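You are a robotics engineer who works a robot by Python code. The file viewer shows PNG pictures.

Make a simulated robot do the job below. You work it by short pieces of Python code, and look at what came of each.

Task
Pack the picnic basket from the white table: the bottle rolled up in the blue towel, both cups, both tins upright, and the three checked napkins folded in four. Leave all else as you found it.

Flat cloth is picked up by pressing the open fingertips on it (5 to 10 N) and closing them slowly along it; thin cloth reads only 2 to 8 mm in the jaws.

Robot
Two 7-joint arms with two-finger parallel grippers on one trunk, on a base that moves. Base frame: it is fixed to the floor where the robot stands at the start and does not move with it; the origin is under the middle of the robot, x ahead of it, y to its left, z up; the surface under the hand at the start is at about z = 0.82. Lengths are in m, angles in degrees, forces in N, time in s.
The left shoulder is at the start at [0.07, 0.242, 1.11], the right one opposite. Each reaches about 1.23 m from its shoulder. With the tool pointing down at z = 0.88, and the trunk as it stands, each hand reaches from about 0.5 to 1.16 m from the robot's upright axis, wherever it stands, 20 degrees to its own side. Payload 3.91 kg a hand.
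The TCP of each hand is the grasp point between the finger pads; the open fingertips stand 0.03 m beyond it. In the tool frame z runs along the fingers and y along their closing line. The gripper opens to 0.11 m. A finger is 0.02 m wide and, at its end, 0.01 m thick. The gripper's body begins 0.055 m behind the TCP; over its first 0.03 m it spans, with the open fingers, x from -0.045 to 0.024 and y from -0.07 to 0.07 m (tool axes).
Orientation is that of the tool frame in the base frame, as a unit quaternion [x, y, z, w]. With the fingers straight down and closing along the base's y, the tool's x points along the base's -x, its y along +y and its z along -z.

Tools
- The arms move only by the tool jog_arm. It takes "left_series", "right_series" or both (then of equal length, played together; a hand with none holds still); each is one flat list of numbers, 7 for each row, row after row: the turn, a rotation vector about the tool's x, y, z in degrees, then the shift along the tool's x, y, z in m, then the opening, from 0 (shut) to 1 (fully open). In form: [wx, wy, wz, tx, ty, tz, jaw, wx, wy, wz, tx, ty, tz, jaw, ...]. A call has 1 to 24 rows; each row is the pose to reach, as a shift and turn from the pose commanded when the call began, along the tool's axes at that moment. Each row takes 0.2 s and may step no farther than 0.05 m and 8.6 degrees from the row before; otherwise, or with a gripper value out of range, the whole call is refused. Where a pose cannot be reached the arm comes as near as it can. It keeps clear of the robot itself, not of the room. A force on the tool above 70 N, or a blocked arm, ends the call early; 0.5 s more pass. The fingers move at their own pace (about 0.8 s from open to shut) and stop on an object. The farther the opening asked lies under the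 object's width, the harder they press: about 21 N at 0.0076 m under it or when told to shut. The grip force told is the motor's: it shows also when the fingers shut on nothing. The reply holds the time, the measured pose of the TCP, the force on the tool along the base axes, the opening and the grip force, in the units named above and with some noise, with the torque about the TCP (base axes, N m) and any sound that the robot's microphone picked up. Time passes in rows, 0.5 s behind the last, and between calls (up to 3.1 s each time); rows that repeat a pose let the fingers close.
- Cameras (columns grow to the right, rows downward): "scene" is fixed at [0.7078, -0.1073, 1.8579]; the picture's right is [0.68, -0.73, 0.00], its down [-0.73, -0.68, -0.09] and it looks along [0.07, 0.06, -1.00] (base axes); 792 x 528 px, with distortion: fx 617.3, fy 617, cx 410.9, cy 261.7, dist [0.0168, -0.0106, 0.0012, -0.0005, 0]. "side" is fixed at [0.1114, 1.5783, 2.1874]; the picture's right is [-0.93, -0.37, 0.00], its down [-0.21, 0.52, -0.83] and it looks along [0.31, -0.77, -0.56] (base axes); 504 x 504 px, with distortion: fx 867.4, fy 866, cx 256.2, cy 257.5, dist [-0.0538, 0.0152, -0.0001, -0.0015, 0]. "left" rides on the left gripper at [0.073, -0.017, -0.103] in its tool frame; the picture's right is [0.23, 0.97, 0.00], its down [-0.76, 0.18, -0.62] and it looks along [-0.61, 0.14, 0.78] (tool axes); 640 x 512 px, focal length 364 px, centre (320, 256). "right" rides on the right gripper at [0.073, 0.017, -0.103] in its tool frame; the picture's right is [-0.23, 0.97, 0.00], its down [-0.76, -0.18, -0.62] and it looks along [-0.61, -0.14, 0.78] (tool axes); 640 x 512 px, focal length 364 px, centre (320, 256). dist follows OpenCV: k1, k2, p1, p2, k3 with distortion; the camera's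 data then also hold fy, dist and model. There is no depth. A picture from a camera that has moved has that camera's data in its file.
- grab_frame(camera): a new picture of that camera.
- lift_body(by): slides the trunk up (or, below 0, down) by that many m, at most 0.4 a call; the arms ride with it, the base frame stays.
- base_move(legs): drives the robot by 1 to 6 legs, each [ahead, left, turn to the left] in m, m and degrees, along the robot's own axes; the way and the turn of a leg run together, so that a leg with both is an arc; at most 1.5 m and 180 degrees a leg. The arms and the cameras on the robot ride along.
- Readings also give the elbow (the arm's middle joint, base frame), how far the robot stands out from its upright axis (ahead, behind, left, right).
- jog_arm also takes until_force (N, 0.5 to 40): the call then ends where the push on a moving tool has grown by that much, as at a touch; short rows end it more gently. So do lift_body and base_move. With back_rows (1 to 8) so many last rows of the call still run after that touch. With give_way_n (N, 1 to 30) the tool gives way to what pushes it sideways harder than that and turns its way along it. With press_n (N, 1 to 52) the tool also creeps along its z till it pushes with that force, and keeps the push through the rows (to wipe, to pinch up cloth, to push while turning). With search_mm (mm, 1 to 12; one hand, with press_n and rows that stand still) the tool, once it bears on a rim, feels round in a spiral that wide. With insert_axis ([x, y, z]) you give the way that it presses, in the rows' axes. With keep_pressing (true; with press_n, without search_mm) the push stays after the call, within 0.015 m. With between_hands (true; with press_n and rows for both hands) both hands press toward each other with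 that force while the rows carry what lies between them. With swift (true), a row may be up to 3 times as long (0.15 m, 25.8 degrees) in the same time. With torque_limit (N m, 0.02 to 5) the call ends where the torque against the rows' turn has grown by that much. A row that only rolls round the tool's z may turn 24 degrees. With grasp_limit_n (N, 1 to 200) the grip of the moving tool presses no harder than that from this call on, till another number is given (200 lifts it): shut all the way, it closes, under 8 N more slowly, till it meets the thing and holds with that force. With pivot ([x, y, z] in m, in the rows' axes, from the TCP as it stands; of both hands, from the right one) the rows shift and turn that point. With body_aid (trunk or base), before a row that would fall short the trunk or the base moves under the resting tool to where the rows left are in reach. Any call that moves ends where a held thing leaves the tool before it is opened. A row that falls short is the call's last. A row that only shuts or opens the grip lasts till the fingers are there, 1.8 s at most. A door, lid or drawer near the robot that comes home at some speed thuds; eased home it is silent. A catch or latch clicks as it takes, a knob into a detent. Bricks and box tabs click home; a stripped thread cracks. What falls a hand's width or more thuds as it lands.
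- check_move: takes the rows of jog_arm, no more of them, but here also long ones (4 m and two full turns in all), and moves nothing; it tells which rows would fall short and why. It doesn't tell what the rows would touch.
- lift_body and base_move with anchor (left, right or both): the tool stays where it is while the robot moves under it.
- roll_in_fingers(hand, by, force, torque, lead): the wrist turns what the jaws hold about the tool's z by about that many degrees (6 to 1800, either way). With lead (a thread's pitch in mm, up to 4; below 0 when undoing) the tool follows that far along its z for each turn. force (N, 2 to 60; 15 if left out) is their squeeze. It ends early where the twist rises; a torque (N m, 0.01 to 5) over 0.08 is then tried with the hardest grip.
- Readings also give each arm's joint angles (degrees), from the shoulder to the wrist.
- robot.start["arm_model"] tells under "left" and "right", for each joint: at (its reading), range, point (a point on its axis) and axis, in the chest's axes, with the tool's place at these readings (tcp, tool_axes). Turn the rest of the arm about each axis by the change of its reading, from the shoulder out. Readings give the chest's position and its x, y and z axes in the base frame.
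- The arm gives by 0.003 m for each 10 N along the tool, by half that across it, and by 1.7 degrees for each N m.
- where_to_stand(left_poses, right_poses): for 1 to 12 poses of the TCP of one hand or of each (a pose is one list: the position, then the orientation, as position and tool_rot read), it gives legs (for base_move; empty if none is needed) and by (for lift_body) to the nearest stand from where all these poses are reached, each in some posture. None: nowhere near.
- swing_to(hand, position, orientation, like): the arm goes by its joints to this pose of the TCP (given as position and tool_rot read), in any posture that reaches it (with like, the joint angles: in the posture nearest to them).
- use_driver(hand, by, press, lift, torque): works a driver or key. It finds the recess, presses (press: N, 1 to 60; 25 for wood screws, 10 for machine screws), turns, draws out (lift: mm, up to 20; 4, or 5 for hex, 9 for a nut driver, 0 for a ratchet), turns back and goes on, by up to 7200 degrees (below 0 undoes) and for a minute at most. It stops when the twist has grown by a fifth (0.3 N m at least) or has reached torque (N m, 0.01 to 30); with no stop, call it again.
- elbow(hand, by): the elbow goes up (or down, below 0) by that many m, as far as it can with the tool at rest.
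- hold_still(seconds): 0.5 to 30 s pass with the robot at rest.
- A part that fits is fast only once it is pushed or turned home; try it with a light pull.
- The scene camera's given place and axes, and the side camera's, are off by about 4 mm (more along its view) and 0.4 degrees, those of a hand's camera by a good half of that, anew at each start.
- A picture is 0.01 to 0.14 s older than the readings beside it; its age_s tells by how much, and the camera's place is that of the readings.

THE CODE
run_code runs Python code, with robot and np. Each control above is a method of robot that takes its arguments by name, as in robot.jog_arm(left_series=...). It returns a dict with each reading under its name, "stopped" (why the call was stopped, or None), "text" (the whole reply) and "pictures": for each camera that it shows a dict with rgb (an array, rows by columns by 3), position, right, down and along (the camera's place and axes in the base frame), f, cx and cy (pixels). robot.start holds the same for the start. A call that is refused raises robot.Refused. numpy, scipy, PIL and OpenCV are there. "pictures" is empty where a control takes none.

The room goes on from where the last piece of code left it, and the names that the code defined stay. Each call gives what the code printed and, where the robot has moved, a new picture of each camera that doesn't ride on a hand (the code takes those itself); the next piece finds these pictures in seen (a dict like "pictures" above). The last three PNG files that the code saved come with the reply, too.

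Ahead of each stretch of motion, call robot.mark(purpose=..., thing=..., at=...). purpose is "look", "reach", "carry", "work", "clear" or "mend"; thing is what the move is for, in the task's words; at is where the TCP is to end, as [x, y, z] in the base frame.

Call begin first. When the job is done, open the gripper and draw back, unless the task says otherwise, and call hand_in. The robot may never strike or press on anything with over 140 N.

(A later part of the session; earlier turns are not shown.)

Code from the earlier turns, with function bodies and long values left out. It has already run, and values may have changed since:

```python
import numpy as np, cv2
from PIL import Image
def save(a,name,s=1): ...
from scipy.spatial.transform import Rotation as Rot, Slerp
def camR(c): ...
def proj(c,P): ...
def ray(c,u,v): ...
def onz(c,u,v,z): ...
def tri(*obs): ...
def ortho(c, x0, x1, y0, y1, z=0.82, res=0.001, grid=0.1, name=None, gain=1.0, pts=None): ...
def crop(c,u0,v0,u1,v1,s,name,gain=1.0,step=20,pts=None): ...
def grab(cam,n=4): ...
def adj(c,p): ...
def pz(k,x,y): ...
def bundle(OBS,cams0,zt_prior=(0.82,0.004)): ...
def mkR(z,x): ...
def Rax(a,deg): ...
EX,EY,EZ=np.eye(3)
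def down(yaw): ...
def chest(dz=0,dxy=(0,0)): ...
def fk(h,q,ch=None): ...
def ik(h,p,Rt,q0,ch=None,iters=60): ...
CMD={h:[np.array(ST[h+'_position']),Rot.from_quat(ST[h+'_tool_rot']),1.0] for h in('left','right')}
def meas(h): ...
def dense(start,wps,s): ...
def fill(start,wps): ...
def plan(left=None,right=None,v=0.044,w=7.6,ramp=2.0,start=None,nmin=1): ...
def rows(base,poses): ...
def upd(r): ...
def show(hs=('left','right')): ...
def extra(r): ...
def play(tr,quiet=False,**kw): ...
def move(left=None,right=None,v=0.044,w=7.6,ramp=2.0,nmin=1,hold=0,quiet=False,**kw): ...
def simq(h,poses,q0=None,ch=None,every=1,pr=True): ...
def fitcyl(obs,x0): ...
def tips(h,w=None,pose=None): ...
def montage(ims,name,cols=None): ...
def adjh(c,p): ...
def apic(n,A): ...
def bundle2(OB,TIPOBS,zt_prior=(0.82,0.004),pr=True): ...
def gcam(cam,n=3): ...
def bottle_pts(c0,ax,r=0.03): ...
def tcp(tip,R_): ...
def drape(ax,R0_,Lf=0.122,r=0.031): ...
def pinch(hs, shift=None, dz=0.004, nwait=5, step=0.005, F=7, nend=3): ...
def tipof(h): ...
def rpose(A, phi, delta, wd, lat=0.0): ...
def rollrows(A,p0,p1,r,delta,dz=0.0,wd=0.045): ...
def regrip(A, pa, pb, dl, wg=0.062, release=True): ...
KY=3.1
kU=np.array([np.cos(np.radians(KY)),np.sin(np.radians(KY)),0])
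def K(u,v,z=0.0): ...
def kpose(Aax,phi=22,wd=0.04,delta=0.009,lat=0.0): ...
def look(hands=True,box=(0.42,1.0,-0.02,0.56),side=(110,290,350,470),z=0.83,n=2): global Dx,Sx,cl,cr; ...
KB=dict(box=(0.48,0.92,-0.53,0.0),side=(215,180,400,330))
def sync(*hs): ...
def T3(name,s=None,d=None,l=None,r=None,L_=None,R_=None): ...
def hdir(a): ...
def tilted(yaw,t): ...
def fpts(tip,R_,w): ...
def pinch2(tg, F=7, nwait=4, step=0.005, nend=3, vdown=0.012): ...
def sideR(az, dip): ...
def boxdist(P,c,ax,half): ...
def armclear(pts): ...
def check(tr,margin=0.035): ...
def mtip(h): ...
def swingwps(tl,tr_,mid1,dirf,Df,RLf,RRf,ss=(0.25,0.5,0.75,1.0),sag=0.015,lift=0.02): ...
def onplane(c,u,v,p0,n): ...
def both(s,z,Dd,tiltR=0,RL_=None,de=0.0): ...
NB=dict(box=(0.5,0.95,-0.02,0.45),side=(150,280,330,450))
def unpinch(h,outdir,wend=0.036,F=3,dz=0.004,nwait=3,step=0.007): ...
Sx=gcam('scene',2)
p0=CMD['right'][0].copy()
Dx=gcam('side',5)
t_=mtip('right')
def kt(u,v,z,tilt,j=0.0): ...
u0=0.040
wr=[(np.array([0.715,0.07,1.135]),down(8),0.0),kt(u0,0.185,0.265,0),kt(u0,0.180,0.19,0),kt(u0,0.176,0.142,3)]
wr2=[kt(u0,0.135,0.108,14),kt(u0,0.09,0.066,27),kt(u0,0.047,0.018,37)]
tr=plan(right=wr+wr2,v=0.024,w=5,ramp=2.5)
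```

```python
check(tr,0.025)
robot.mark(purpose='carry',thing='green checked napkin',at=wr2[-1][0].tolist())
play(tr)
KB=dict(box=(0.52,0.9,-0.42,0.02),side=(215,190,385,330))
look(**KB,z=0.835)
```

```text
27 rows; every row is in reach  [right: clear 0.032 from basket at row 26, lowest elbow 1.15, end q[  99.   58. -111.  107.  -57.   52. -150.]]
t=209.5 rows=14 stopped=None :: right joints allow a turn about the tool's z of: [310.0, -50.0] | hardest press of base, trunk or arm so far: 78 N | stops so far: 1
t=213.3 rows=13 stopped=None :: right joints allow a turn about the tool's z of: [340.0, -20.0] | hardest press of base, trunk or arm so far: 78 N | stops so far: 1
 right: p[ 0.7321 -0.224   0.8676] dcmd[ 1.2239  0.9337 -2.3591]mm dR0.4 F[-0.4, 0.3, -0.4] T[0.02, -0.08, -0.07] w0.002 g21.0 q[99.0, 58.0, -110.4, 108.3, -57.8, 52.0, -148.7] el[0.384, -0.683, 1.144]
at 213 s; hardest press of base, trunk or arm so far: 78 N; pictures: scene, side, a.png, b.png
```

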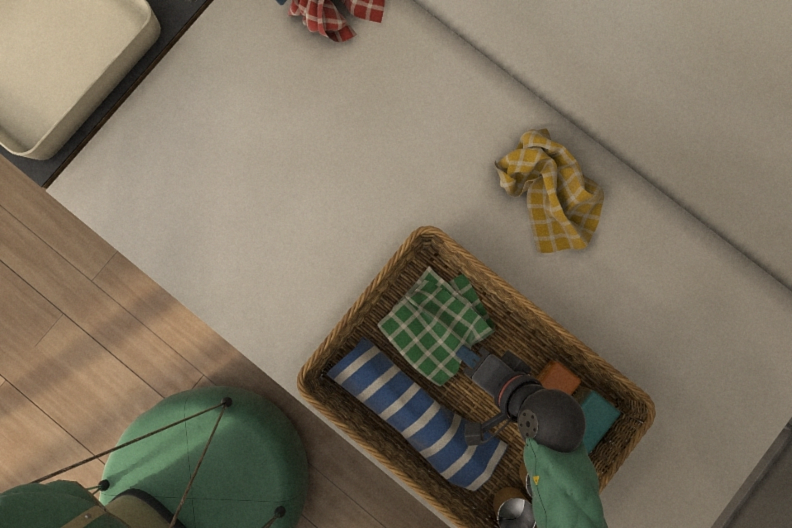

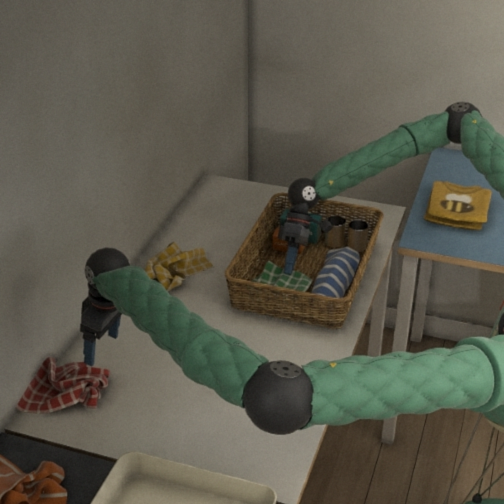

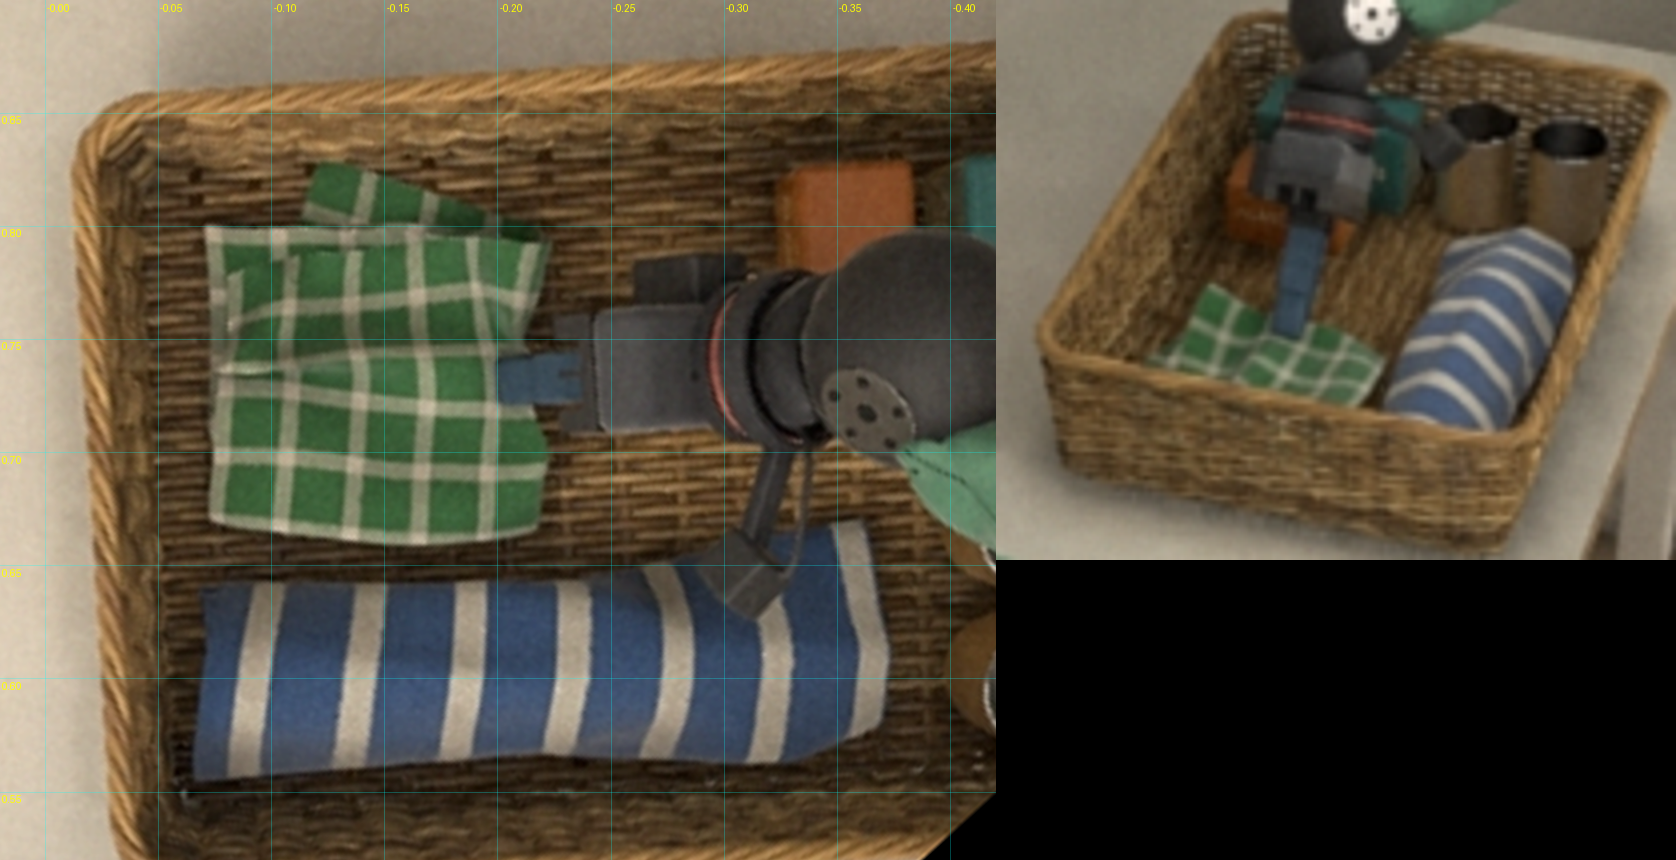

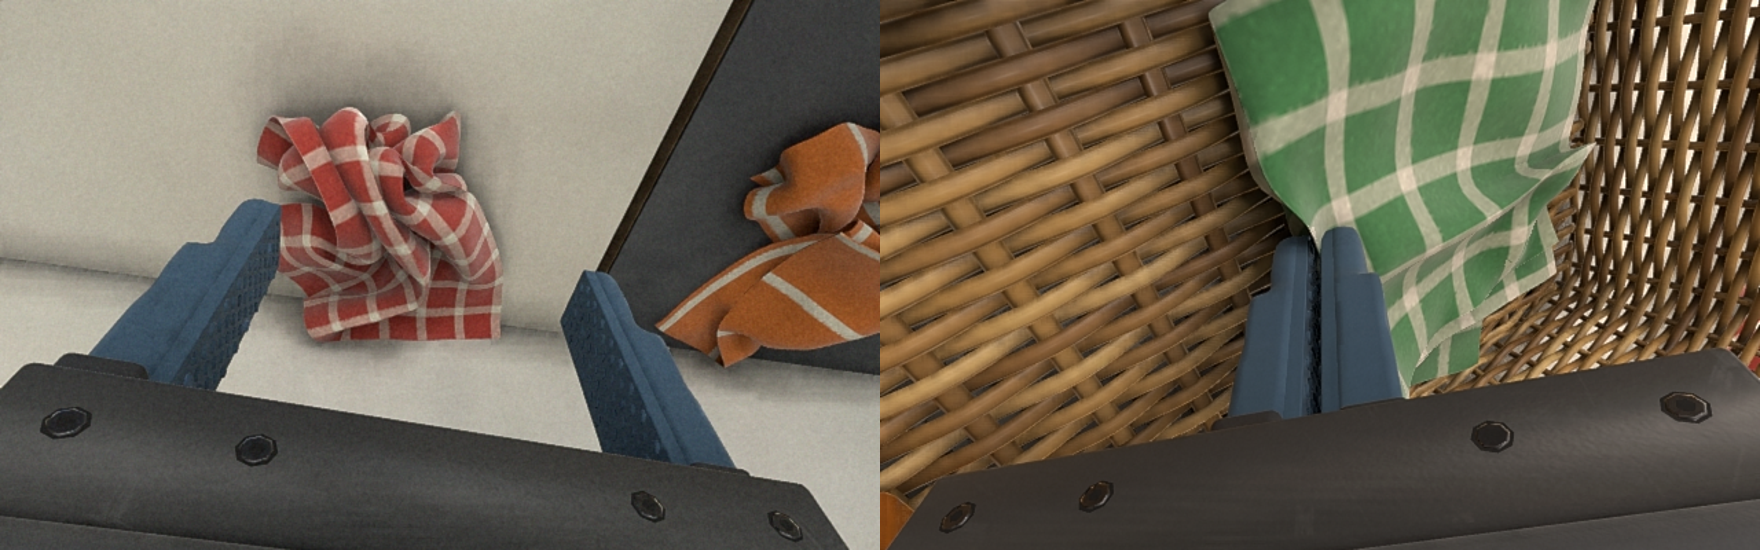

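```python
sync('right')
wr=[kt(0.043,0.050,0.055,28),kt(0.047,0.035,0.078,22),kt(0.052,0.0,0.070,22),kt(0.052,-0.022,0.022,25)]
tr=plan(right=wr,v=0.014,w=4,ramp=2); check(tr,0.025)
robot.mark(purpose='work',thing='green checked napkin',at=wr[-1][0].tolist())
play(tr); look(**KB,z=0.835)
```

```text
14 rows; every row is in reach  [right: clear 0.034 from basket at row 0, lowest elbow 1.14, end q[ 104.   58. -115.  105.  -65.   60. -146.]]
t=216.5 rows=14 stopped=None :: right joints allow a turn about the tool's z of: [330.0, -20.0] | hardest press of base, trunk or arm so far: 78 N | stops so far: 1
 right: p[ 0.7466 -0.2882  0.877 ] dcmd[ 0.3007 -0.3843 -0.1892]mm dR0.4 F[-0.2, 0.6, -0.1] T[-0.04, -0.05, -0.03] w0.002 g21.2 q[104.9, 58.9, -114.7, 106.4, -65.4, 60.0, -145.8] el[0.372, -0.688, 1.171]
at 217 s; hardest press of base, trunk or arm so far: 78 N; pictures: scene, side, a.png, b.png
```

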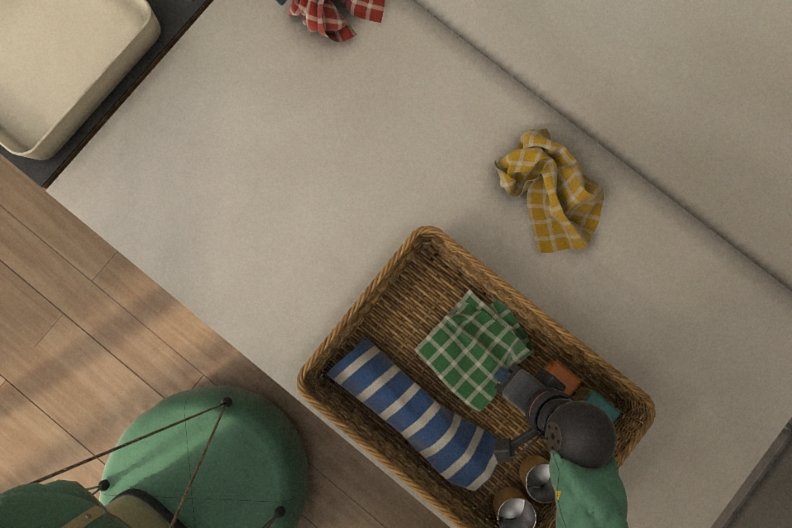

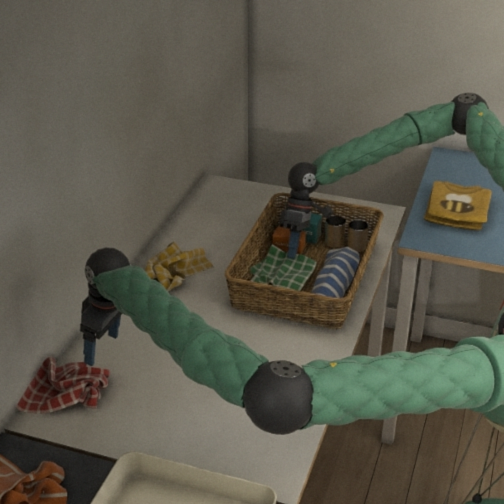

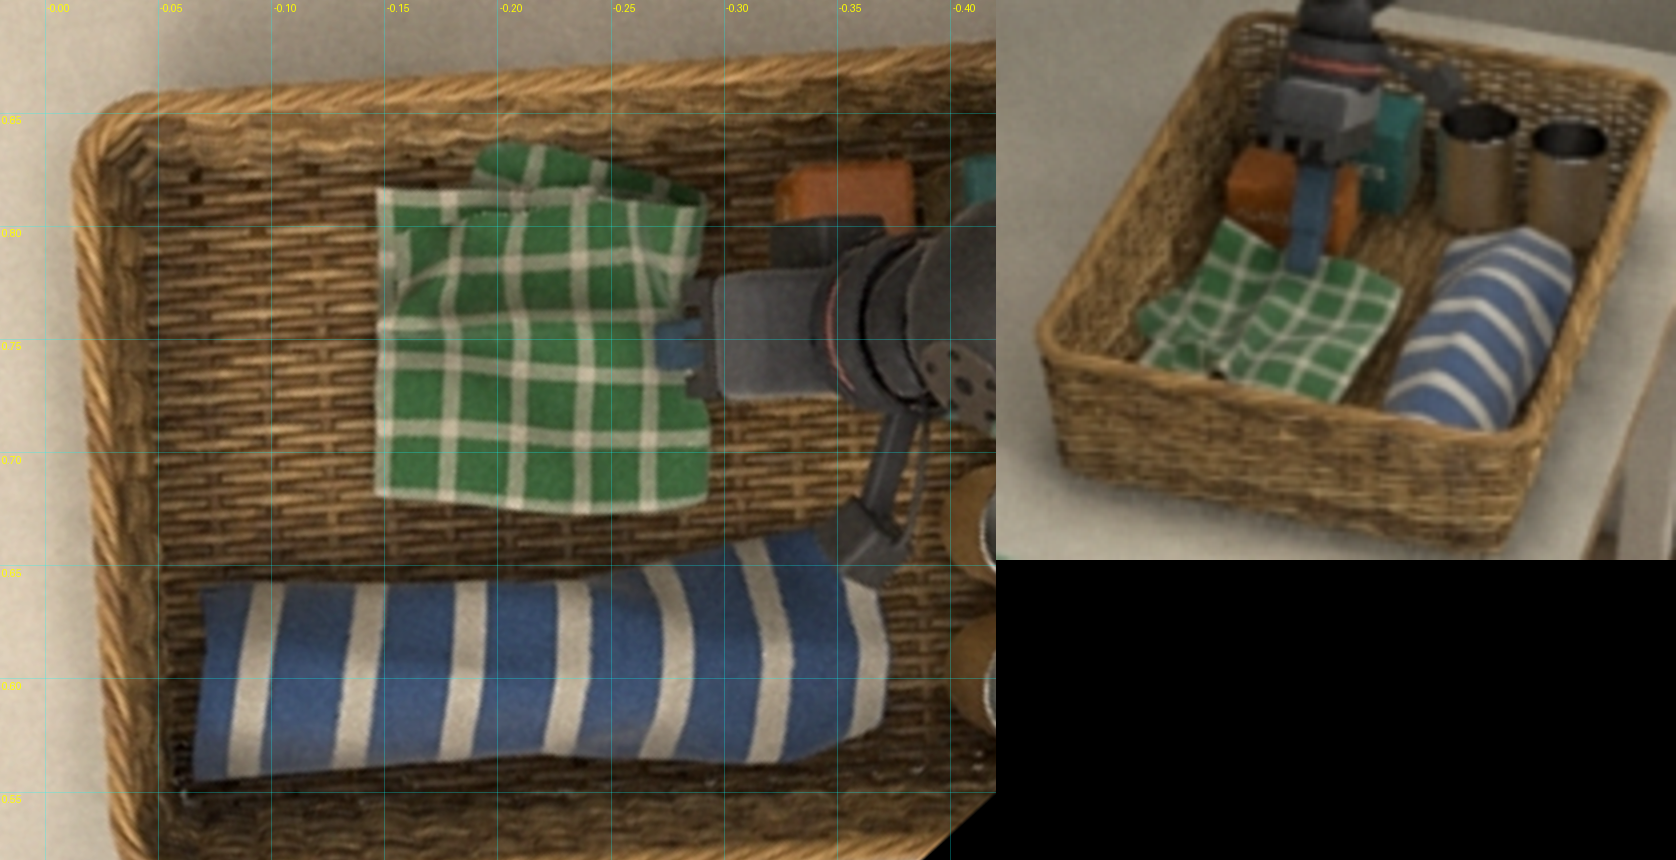

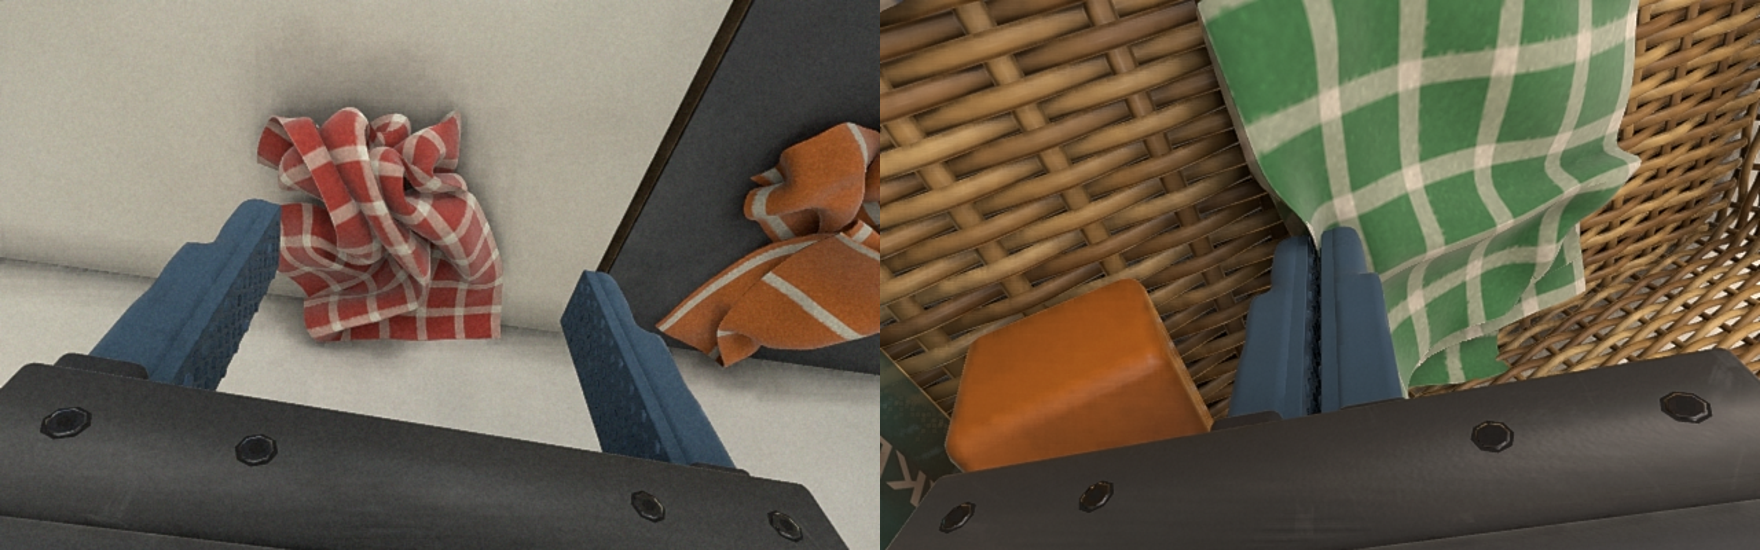

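```python
wr=[kt(0.036,-0.040,0.0075,13)]
tr=plan(right=wr,v=0.007,w=3,ramp=1.5); check(tr,0.025)
robot.mark(purpose='work',thing='green checked napkin',at=wr[-1][0].tolist())
play(tr); look(**KB,z=0.835)
```

```text
6 rows; every row is in reach  [right: clear 0.060 from basket at row 0, lowest elbow 1.17, end q[ 108.   57. -119.  108.  -75.   64. -139.]]
t=218.3 rows=6 stopped=None :: right joints allow a turn about the tool's z of: [320.0, -30.0] | hardest press of base, trunk or arm so far: 78 N | stops so far: 1
 right: p[ 0.7314 -0.3003  0.865 ] dcmd[0.4246 0.4333 0.2689]mm dR0.5 F[-0.4, 0.0, 1.4] T[0.0, -0.05, -0.02] w0.002 g21.5 q[108.4, 57.4, -119.3, 109.3, -75.2, 64.2, -138.2] el[0.378, -0.681, 1.192]
at 218 s; hardest press of base, trunk or arm so far: 78 N; pictures: scene, side, a.png, b.png
```

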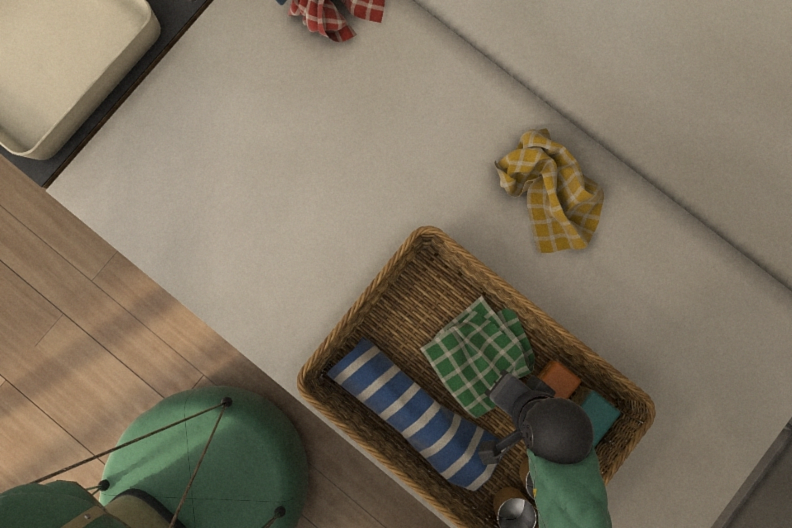

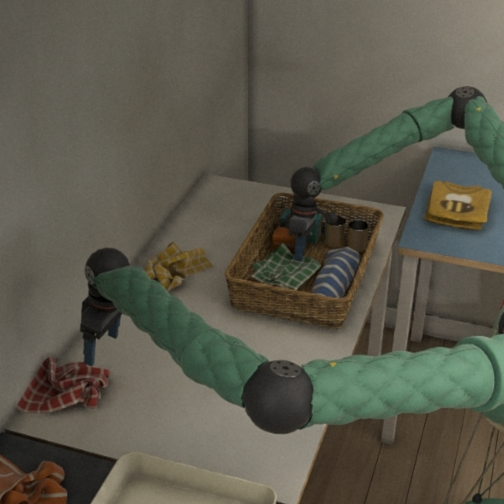

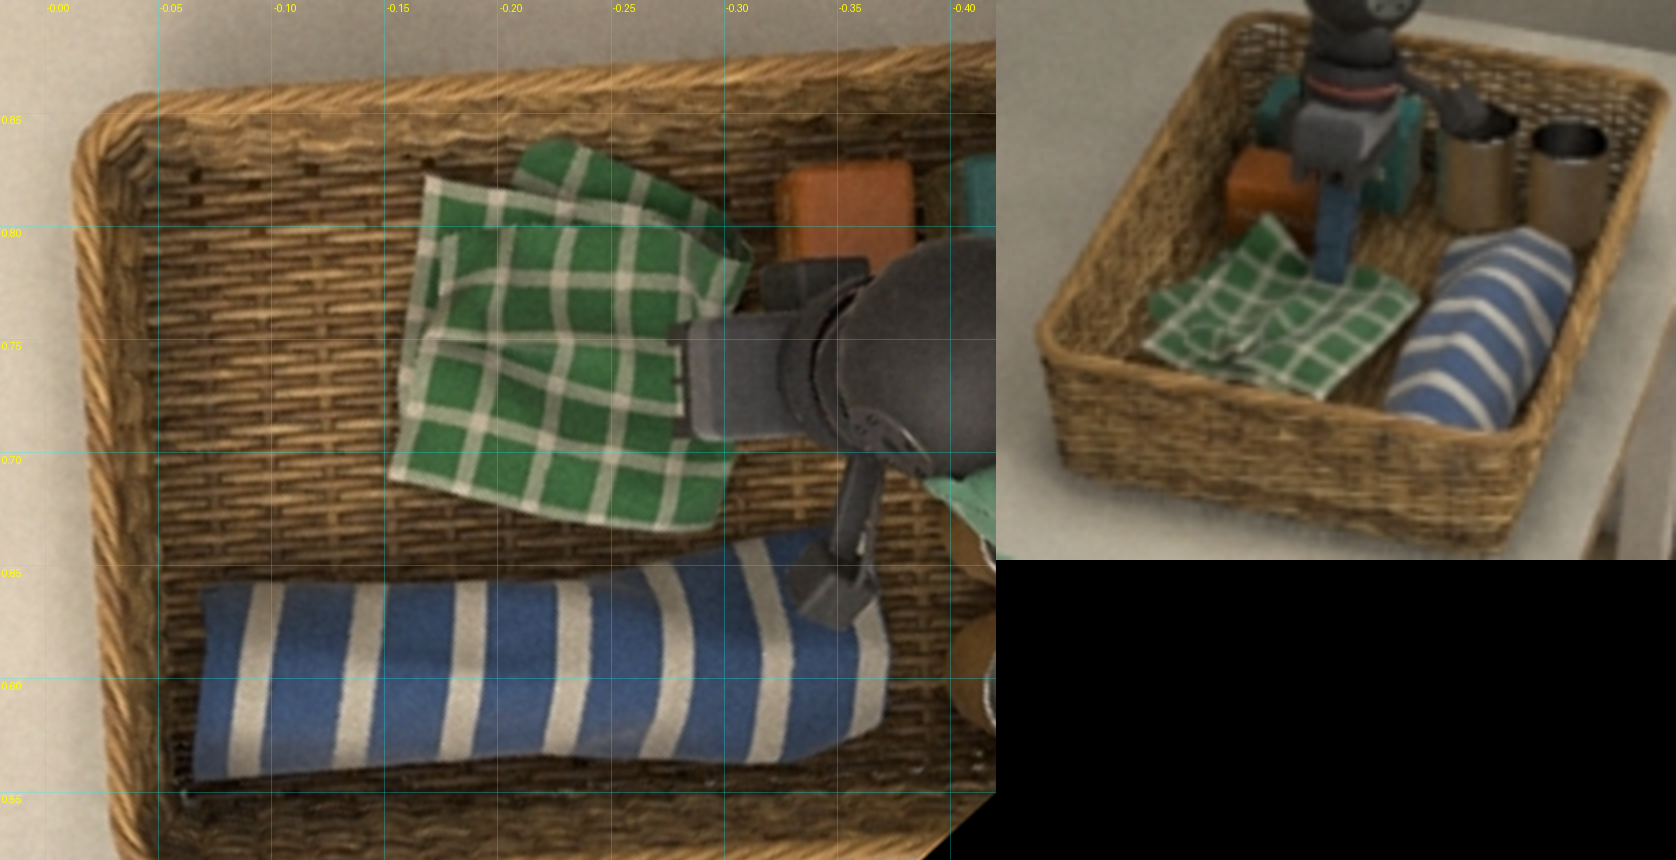

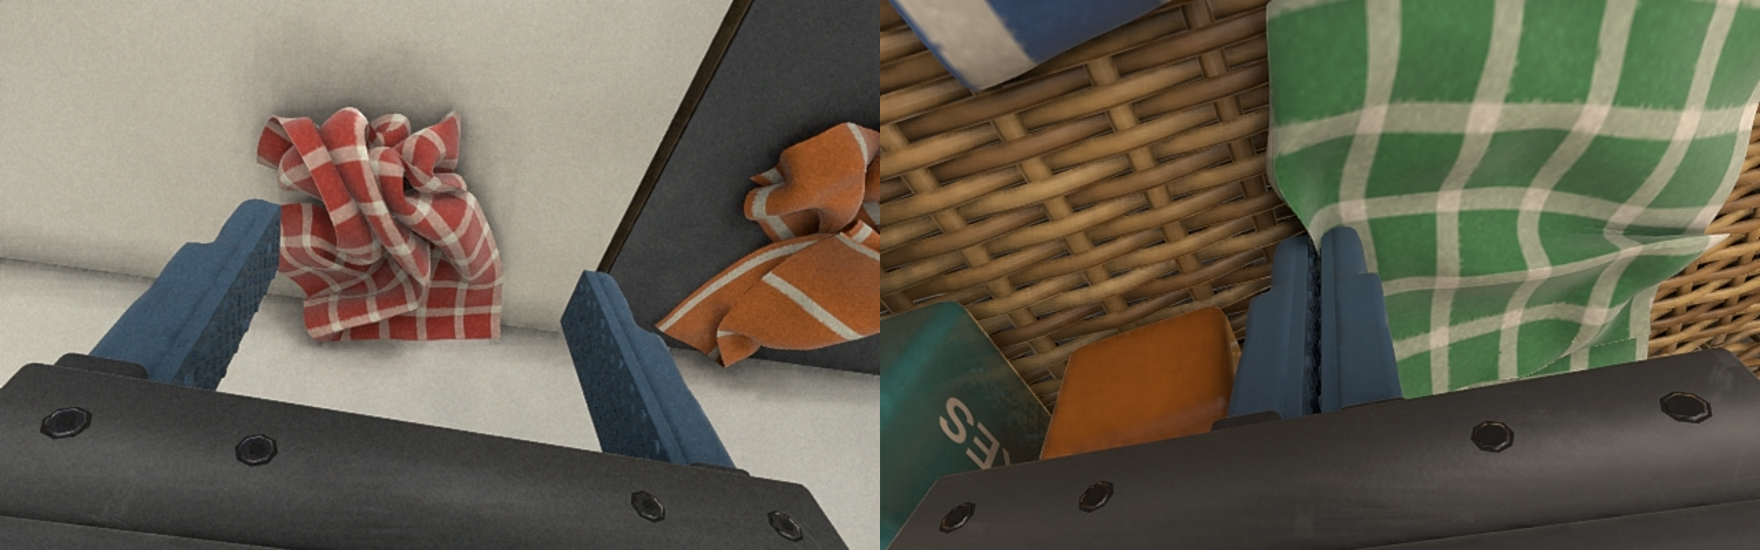

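```python
t0=np.array([0.6995,0.1689,1.0768]); u_=hdir(13); v_=hdir(103)
P,e=tri((Sx,305,144.5),(Dx,201.3,310.5)); d=P-t0; print('G3',d@u_,d@v_,d[2],e,np.linalg.norm(d))
for nm,uv,Ln in(('G1',(217,331),0.146),('G4',(213,323.5),0.135),('near front',(263,336.5),0.143),('ridge',(239.5,337),0.13)):
    r_=ray(Dx,*uv); o=Dx['position']-t0; b=o@r_; disc=b*b-(o@o-Ln**2)
    for s in(-1,1):
        d=o+r_*(-b+s*np.sqrt(max(disc,0)))
        if abs(d@v_)<0.07: print(nm,np.round([d@u_,d@v_,d[2]],3),disc>0)
Sx=gcam('scene',6); Dx=gcam('side',6)
ortho(Sx,0.64,0.86,-0.34,-0.12,z=0.835,res=0.00022,grid=0.02,gain=1.6,name='c1.png'); crop(Dx,240,230,330,300,12,'c2.png',1.7,step=10)
```

```text
G3 0.10030685701742935 -0.01296909650821187 -0.10060092176622426 [array([ 0.7, -1.5]), array([1.1, 0.2])] 0.14265415692915612
G1 [ 0.062  0.016 -0.131] True
G4 [ 0.071  0.012 -0.114] True
near front [-0.043  0.014 -0.136] True
ridge [ 0.006  0.038 -0.124] True
at 218 s; hardest press of base, trunk or arm so far: 78 N; pictures: c1.png, c2.png
```

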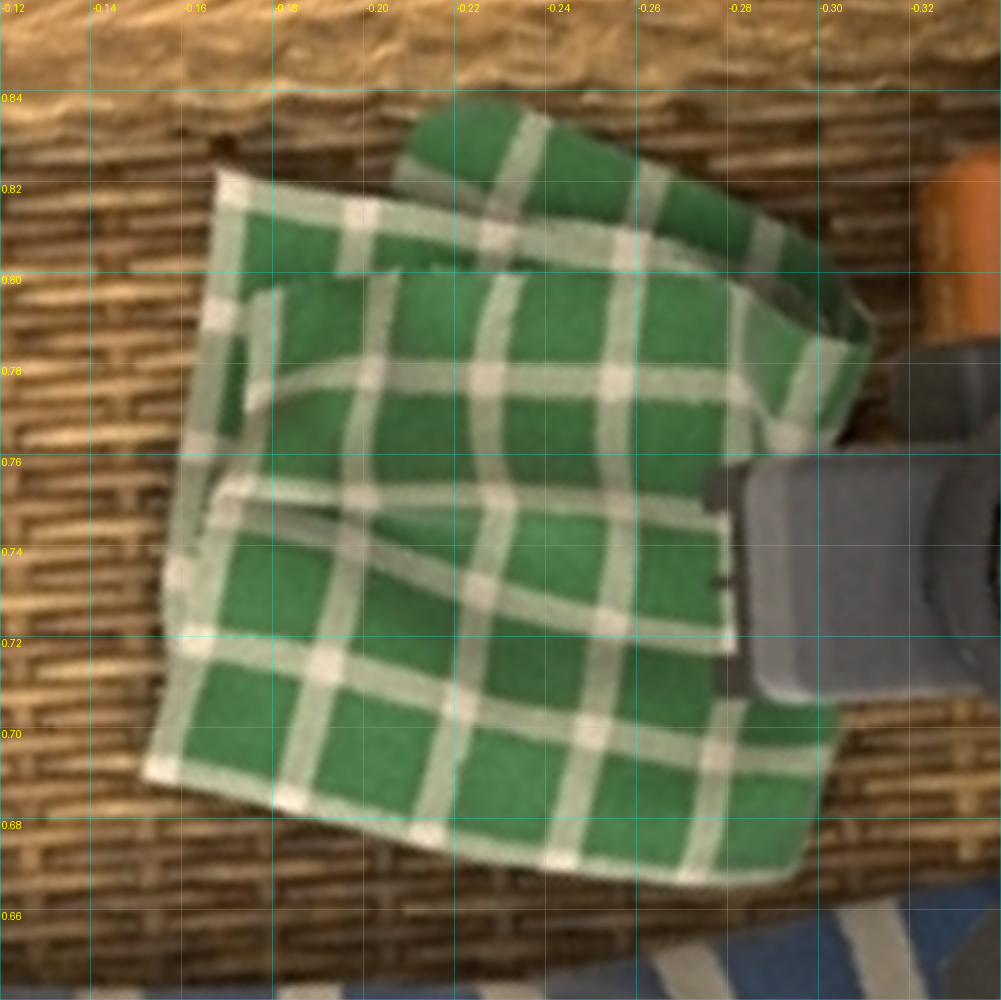

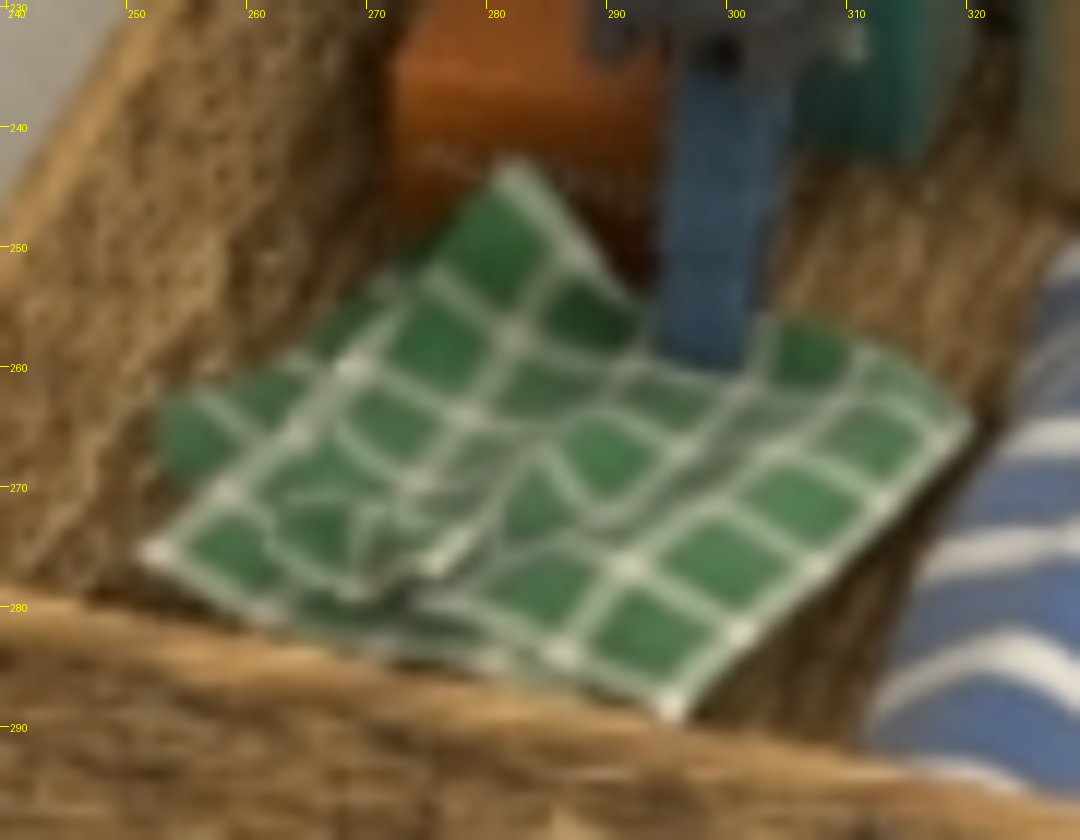

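```python
sync('left','right')
tR=np.array([0.73,0.09,1.19]); RRh=down(48)
g3e=tR+hdir(48)*0.10+hdir(138)*-0.013-EZ*0.10
RLs=sideR(-126,5)
wr=[kt(0.036,0.0,0.08,8),kt(0.03,0.06,0.24,0),(np.array([0.725,-0.06,1.19]),down(25),0.0),(tcp(tR,RRh),RRh,0.0)]
sL=Slerp([0,1],Rot.concatenate([CMD['left'][1],RLs]))
preL=tcp(g3e-RLs.apply([0,0,0.075]),RLs)
wl=[(CMD['left'][0]+[-0.01,-0.01,0.03],sL(0.2),0.7),(np.array([0.91,0.35,1.09]),sL(0.55),0.55),(np.array([0.89,0.30,1.10]),sL(0.85),0.42),(preL,RLs,0.36)]
print(np.degrees((RLs*CMD['left'][1].inv()).as_rotvec()))
tr=plan(wl,wr,v=0.035,w=8,ramp=2); simq('left',tr['left'],every=3); check(tr,0.025)
```

```text
[-44.4232  87.1855  40.7064]
0 [0.929 0.397 1.023] e0.0000 [ 109.   47. -109.   79.  -80.   80. -149.] el [0.45 0.61 1.22] wr [0.9  0.4  1.21]
3 [0.919 0.386 1.053] e0.0000 [ 108.   43. -107.   68.  -64.   94. -146.] el [0.48 0.58 1.23] wr [0.95 0.42 1.24]
6 [0.914 0.366 1.08 ] e0.0000 [ 105.   38. -105.   58.  -48.  107. -138.] el [0.5  0.55 1.22] wr [0.99 0.43 1.24]
9 [0.906 0.338 1.094] e0.0000 [ 110.   33. -124.   52.  -18.  112. -131.] el [0.52 0.51 1.25] wr [1.01 0.44 1.21]
12 [0.893 0.307 1.1  ] e0.0000 [ 111.   32. -133.   54.    5.  113. -122.] el [0.52 0.5  1.26] wr [1.01 0.44 1.17]
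15 [0.878 0.268 1.1  ] e0.0000 [ 111.   33. -132.   60.   15.  108. -112.] el [0.52 0.52 1.25] wr [0.99 0.42 1.13]
18 [0.868 0.24  1.099] e0.0000 [ 111.   34. -131.   64.   19.  104. -109.] el [0.51 0.52 1.25] wr [0.98 0.39 1.12]
19 rows; every row is in reach  [left: clear 0.055 from wall at row 10, lowest elbow 1.21, end q[ 111.   34. -131.   64.   19.  104. -109.]] [right: clear 0.067 from basket at row 0, lowest elbow 1.19, end q[ 122.   17. -100.   89.  -60.   91. -159.]]
at 218 s; hardest press of base, trunk or arm so far: 78 N; pictures: scene, side
```

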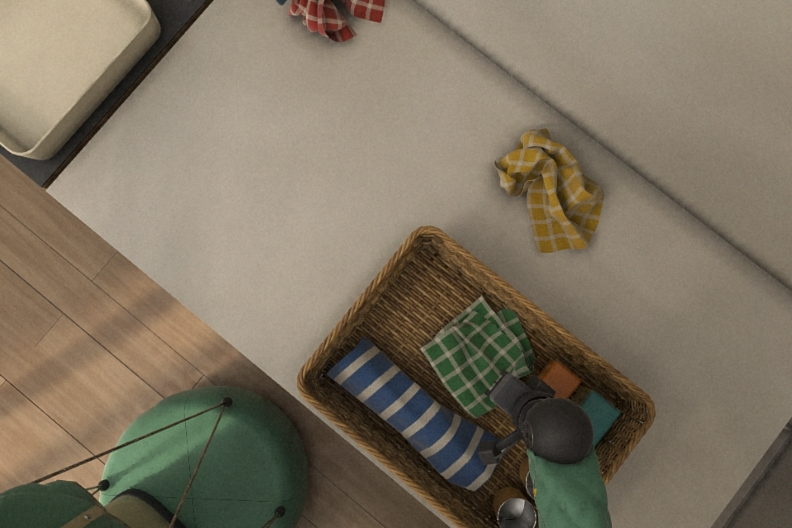

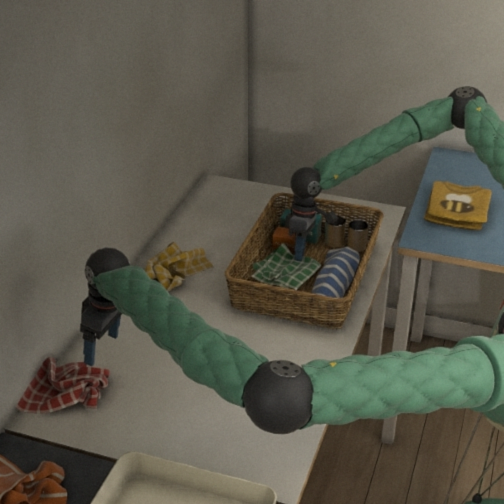

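```python
print(KB, NB)
look(True,**KB) if isinstance(KB,dict) else look(True,*KB)
Image.fromarray(Sx['rgb'].astype(np.uint8)).resize((1584,1056),Image.BICUBIC).save('c.png')
```

```text
{'box': (0.52, 0.9, -0.42, 0.02), 'side': (215, 190, 385, 330)} {'box': (0.5, 0.95, -0.02, 0.45), 'side': (150, 280, 330, 450)}
at 218 s; hardest press of base, trunk or arm so far: 78 N; pictures: a.png, b.png, c.png
```

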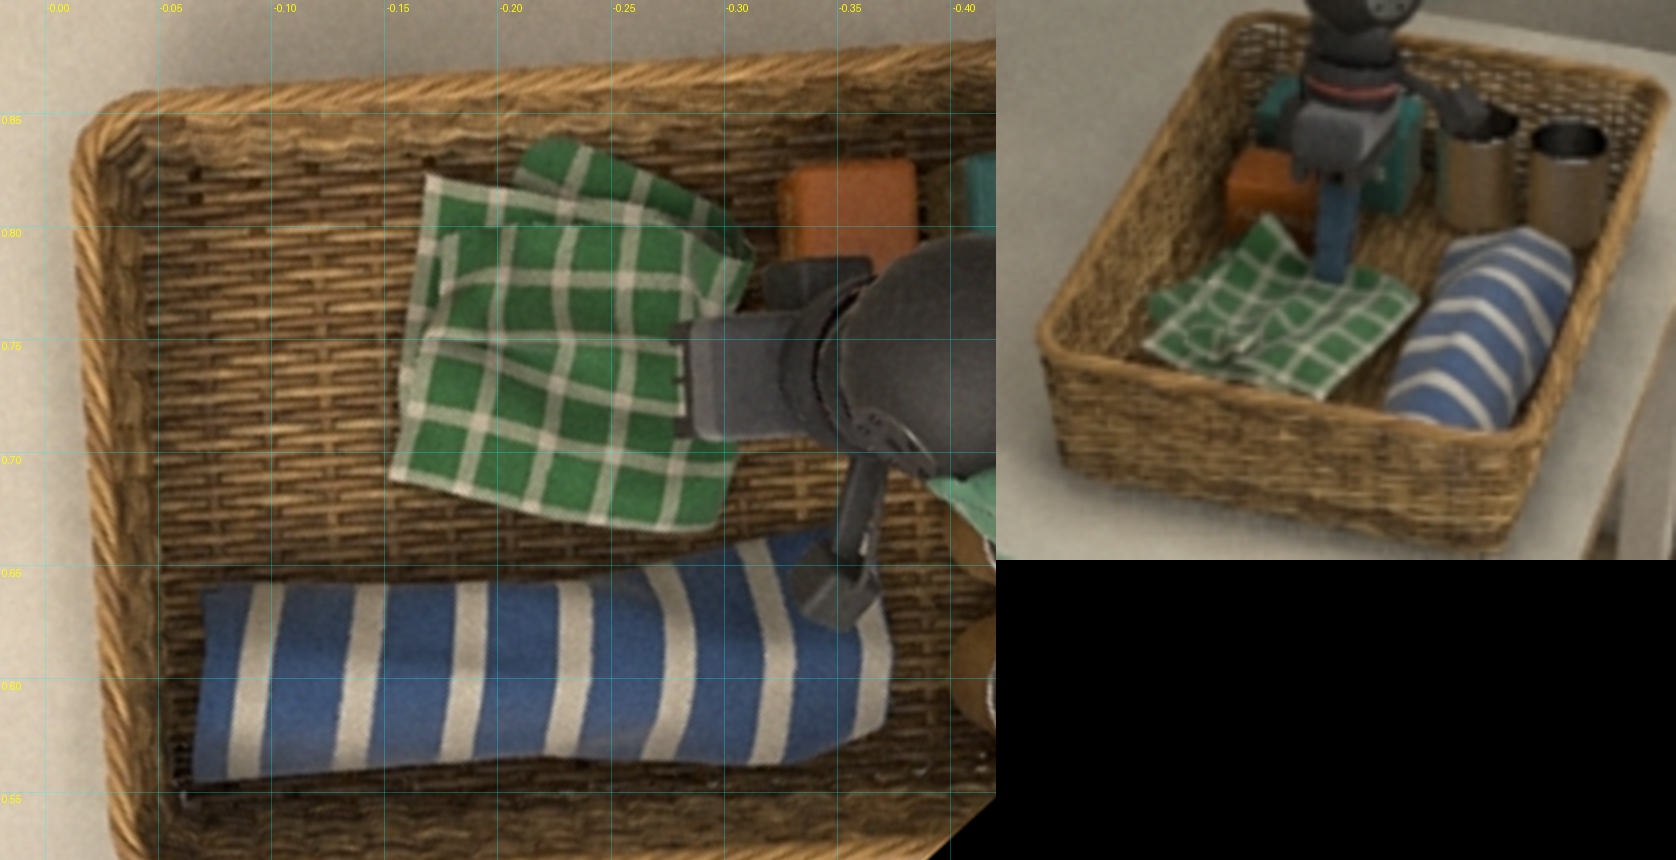

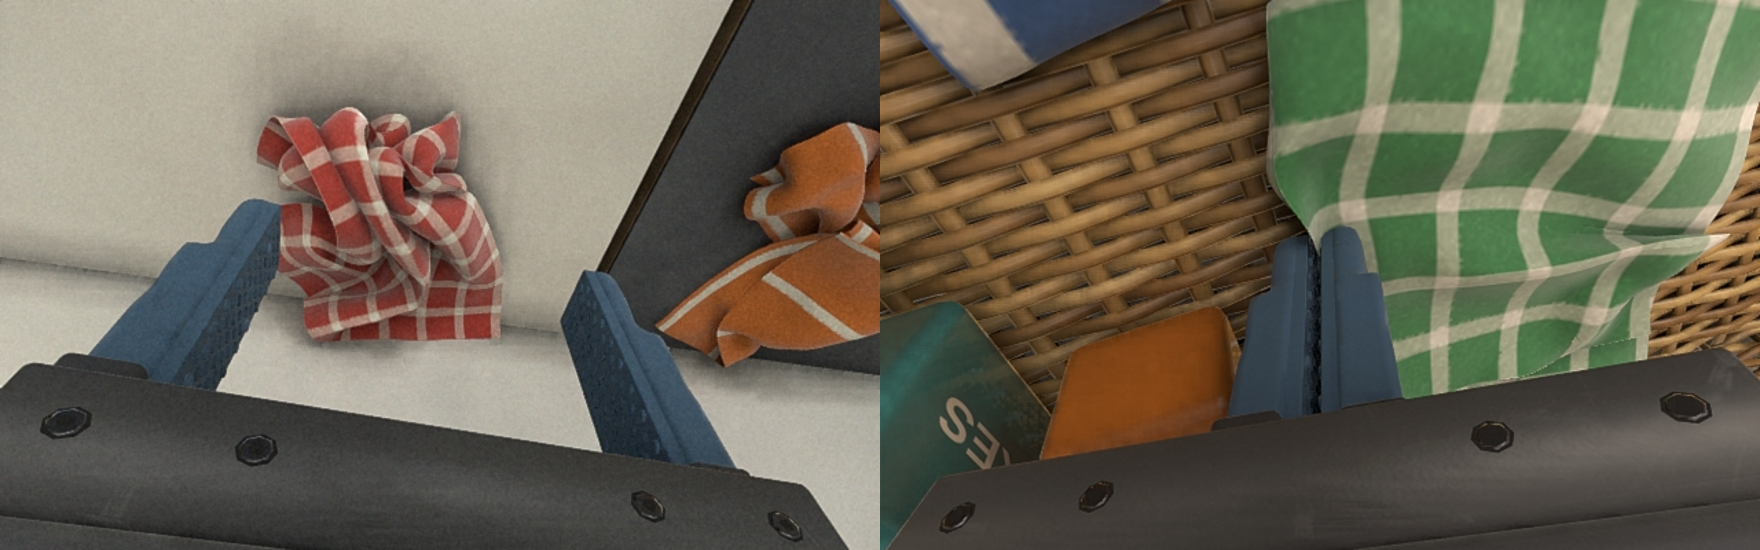

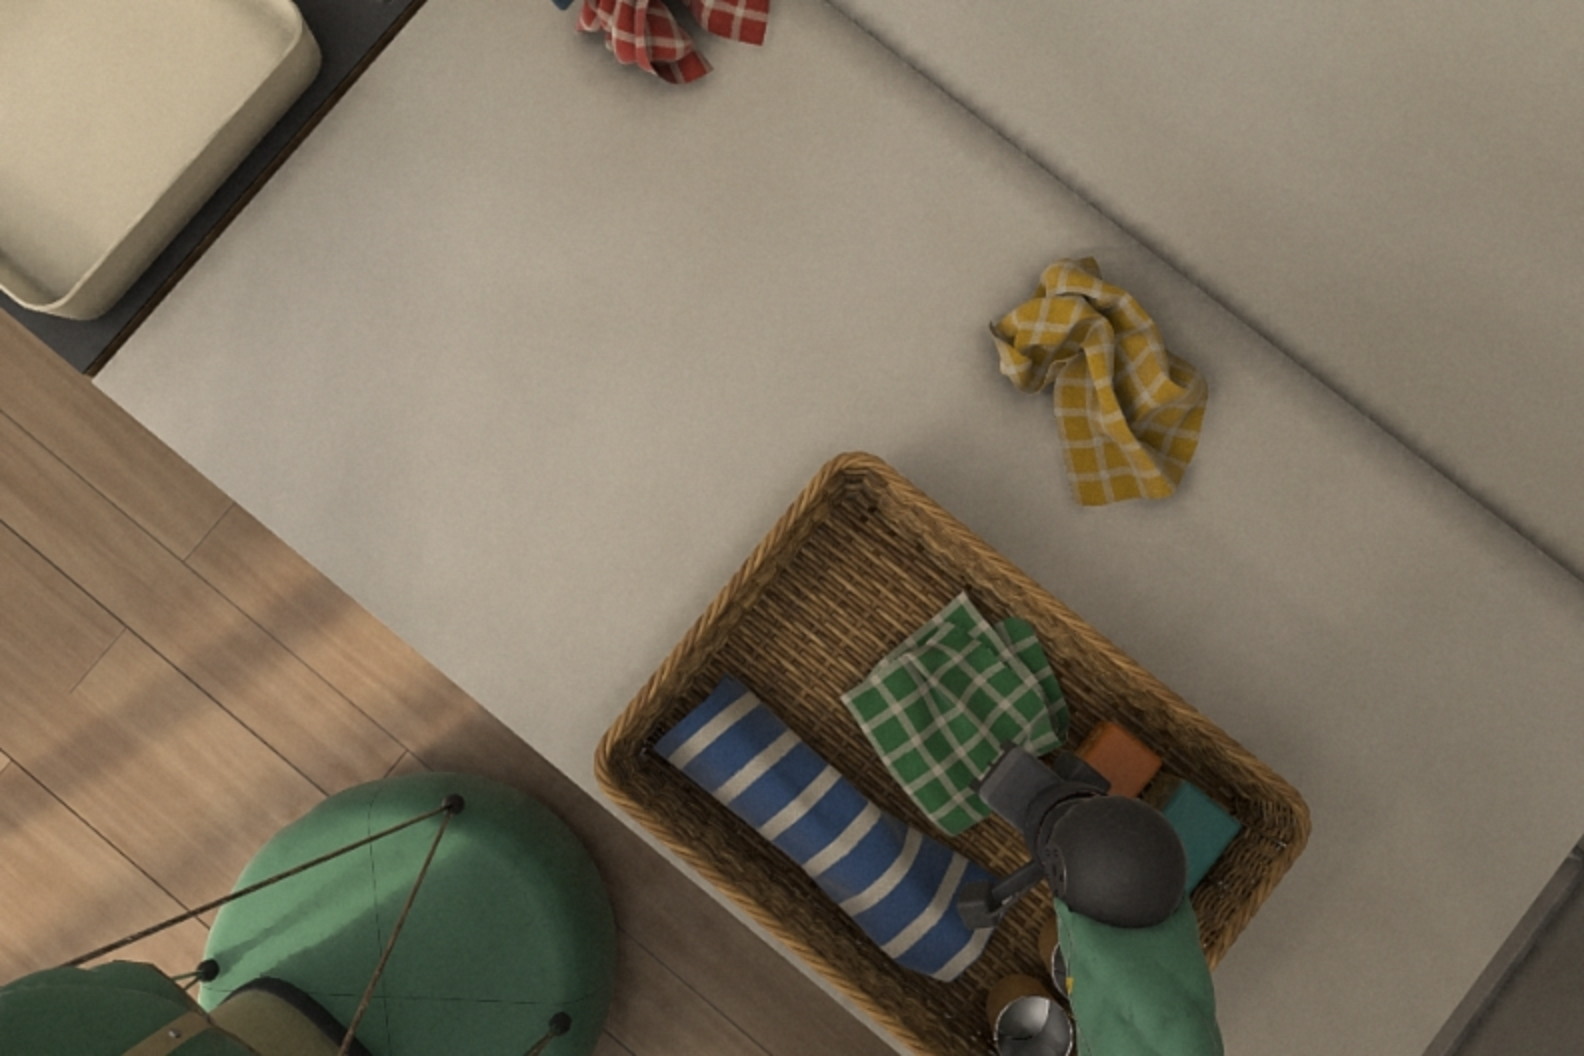

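```python
check(tr)
robot.mark(purpose='mend',thing='green checked napkin',at=[0.73,0.09,1.22])
r=play(tr)
look(True,box=(0.55,1.0,-0.1,0.35),side=(150,180,370,400),z=1.1,n=1)
```

```text
19 rows; every row is in reach  [left: clear 0.055 from wall at row 10, lowest elbow 1.21, end q[ 111.   34. -131.   64.   19.  104. -109.]] [right: clear 0.067 from basket at row 0, lowest elbow 1.19, end q[ 122.   17. -100.   89.  -60.   91. -159.]]
t=223.8 rows=19 stopped=None :: left joints allow a turn about the tool's z of: [110.0, -290.0] | right joints allow a turn about the tool's z of: [360.0, -20.0] | hardest press of base, trunk or arm so far: 78 N | stops so far: 1
 left: p[0.8678 0.2414 1.0972] dcmd[-0.2565  1.1607 -1.9514]mm dR0.2 F[0.3, 1.5, 0.0] T[0.01, -0.01, 0.08] w0.0388 g0.0 q[98.2, 40.9, -103.1, 66.9, 2.3, 100.4, -96.0] el[0.499, 0.569, 1.161]
 right: p[0.7275 0.0876 1.2219] dcmd[-2.5 -2.4  1.9]mm dR0.4 F[-0.2, 0.0, -0.4] T[0.0, -0.02, -0.01] w0.002 g21.0 q[123.4, 18.0, -99.8, 90.7, -59.1, 90.4, -157.8] el[0.512, -0.375, 1.392]
at 224 s; hardest press of base, trunk or arm so far: 78 N; pictures: scene, side, a.png, b.png
```

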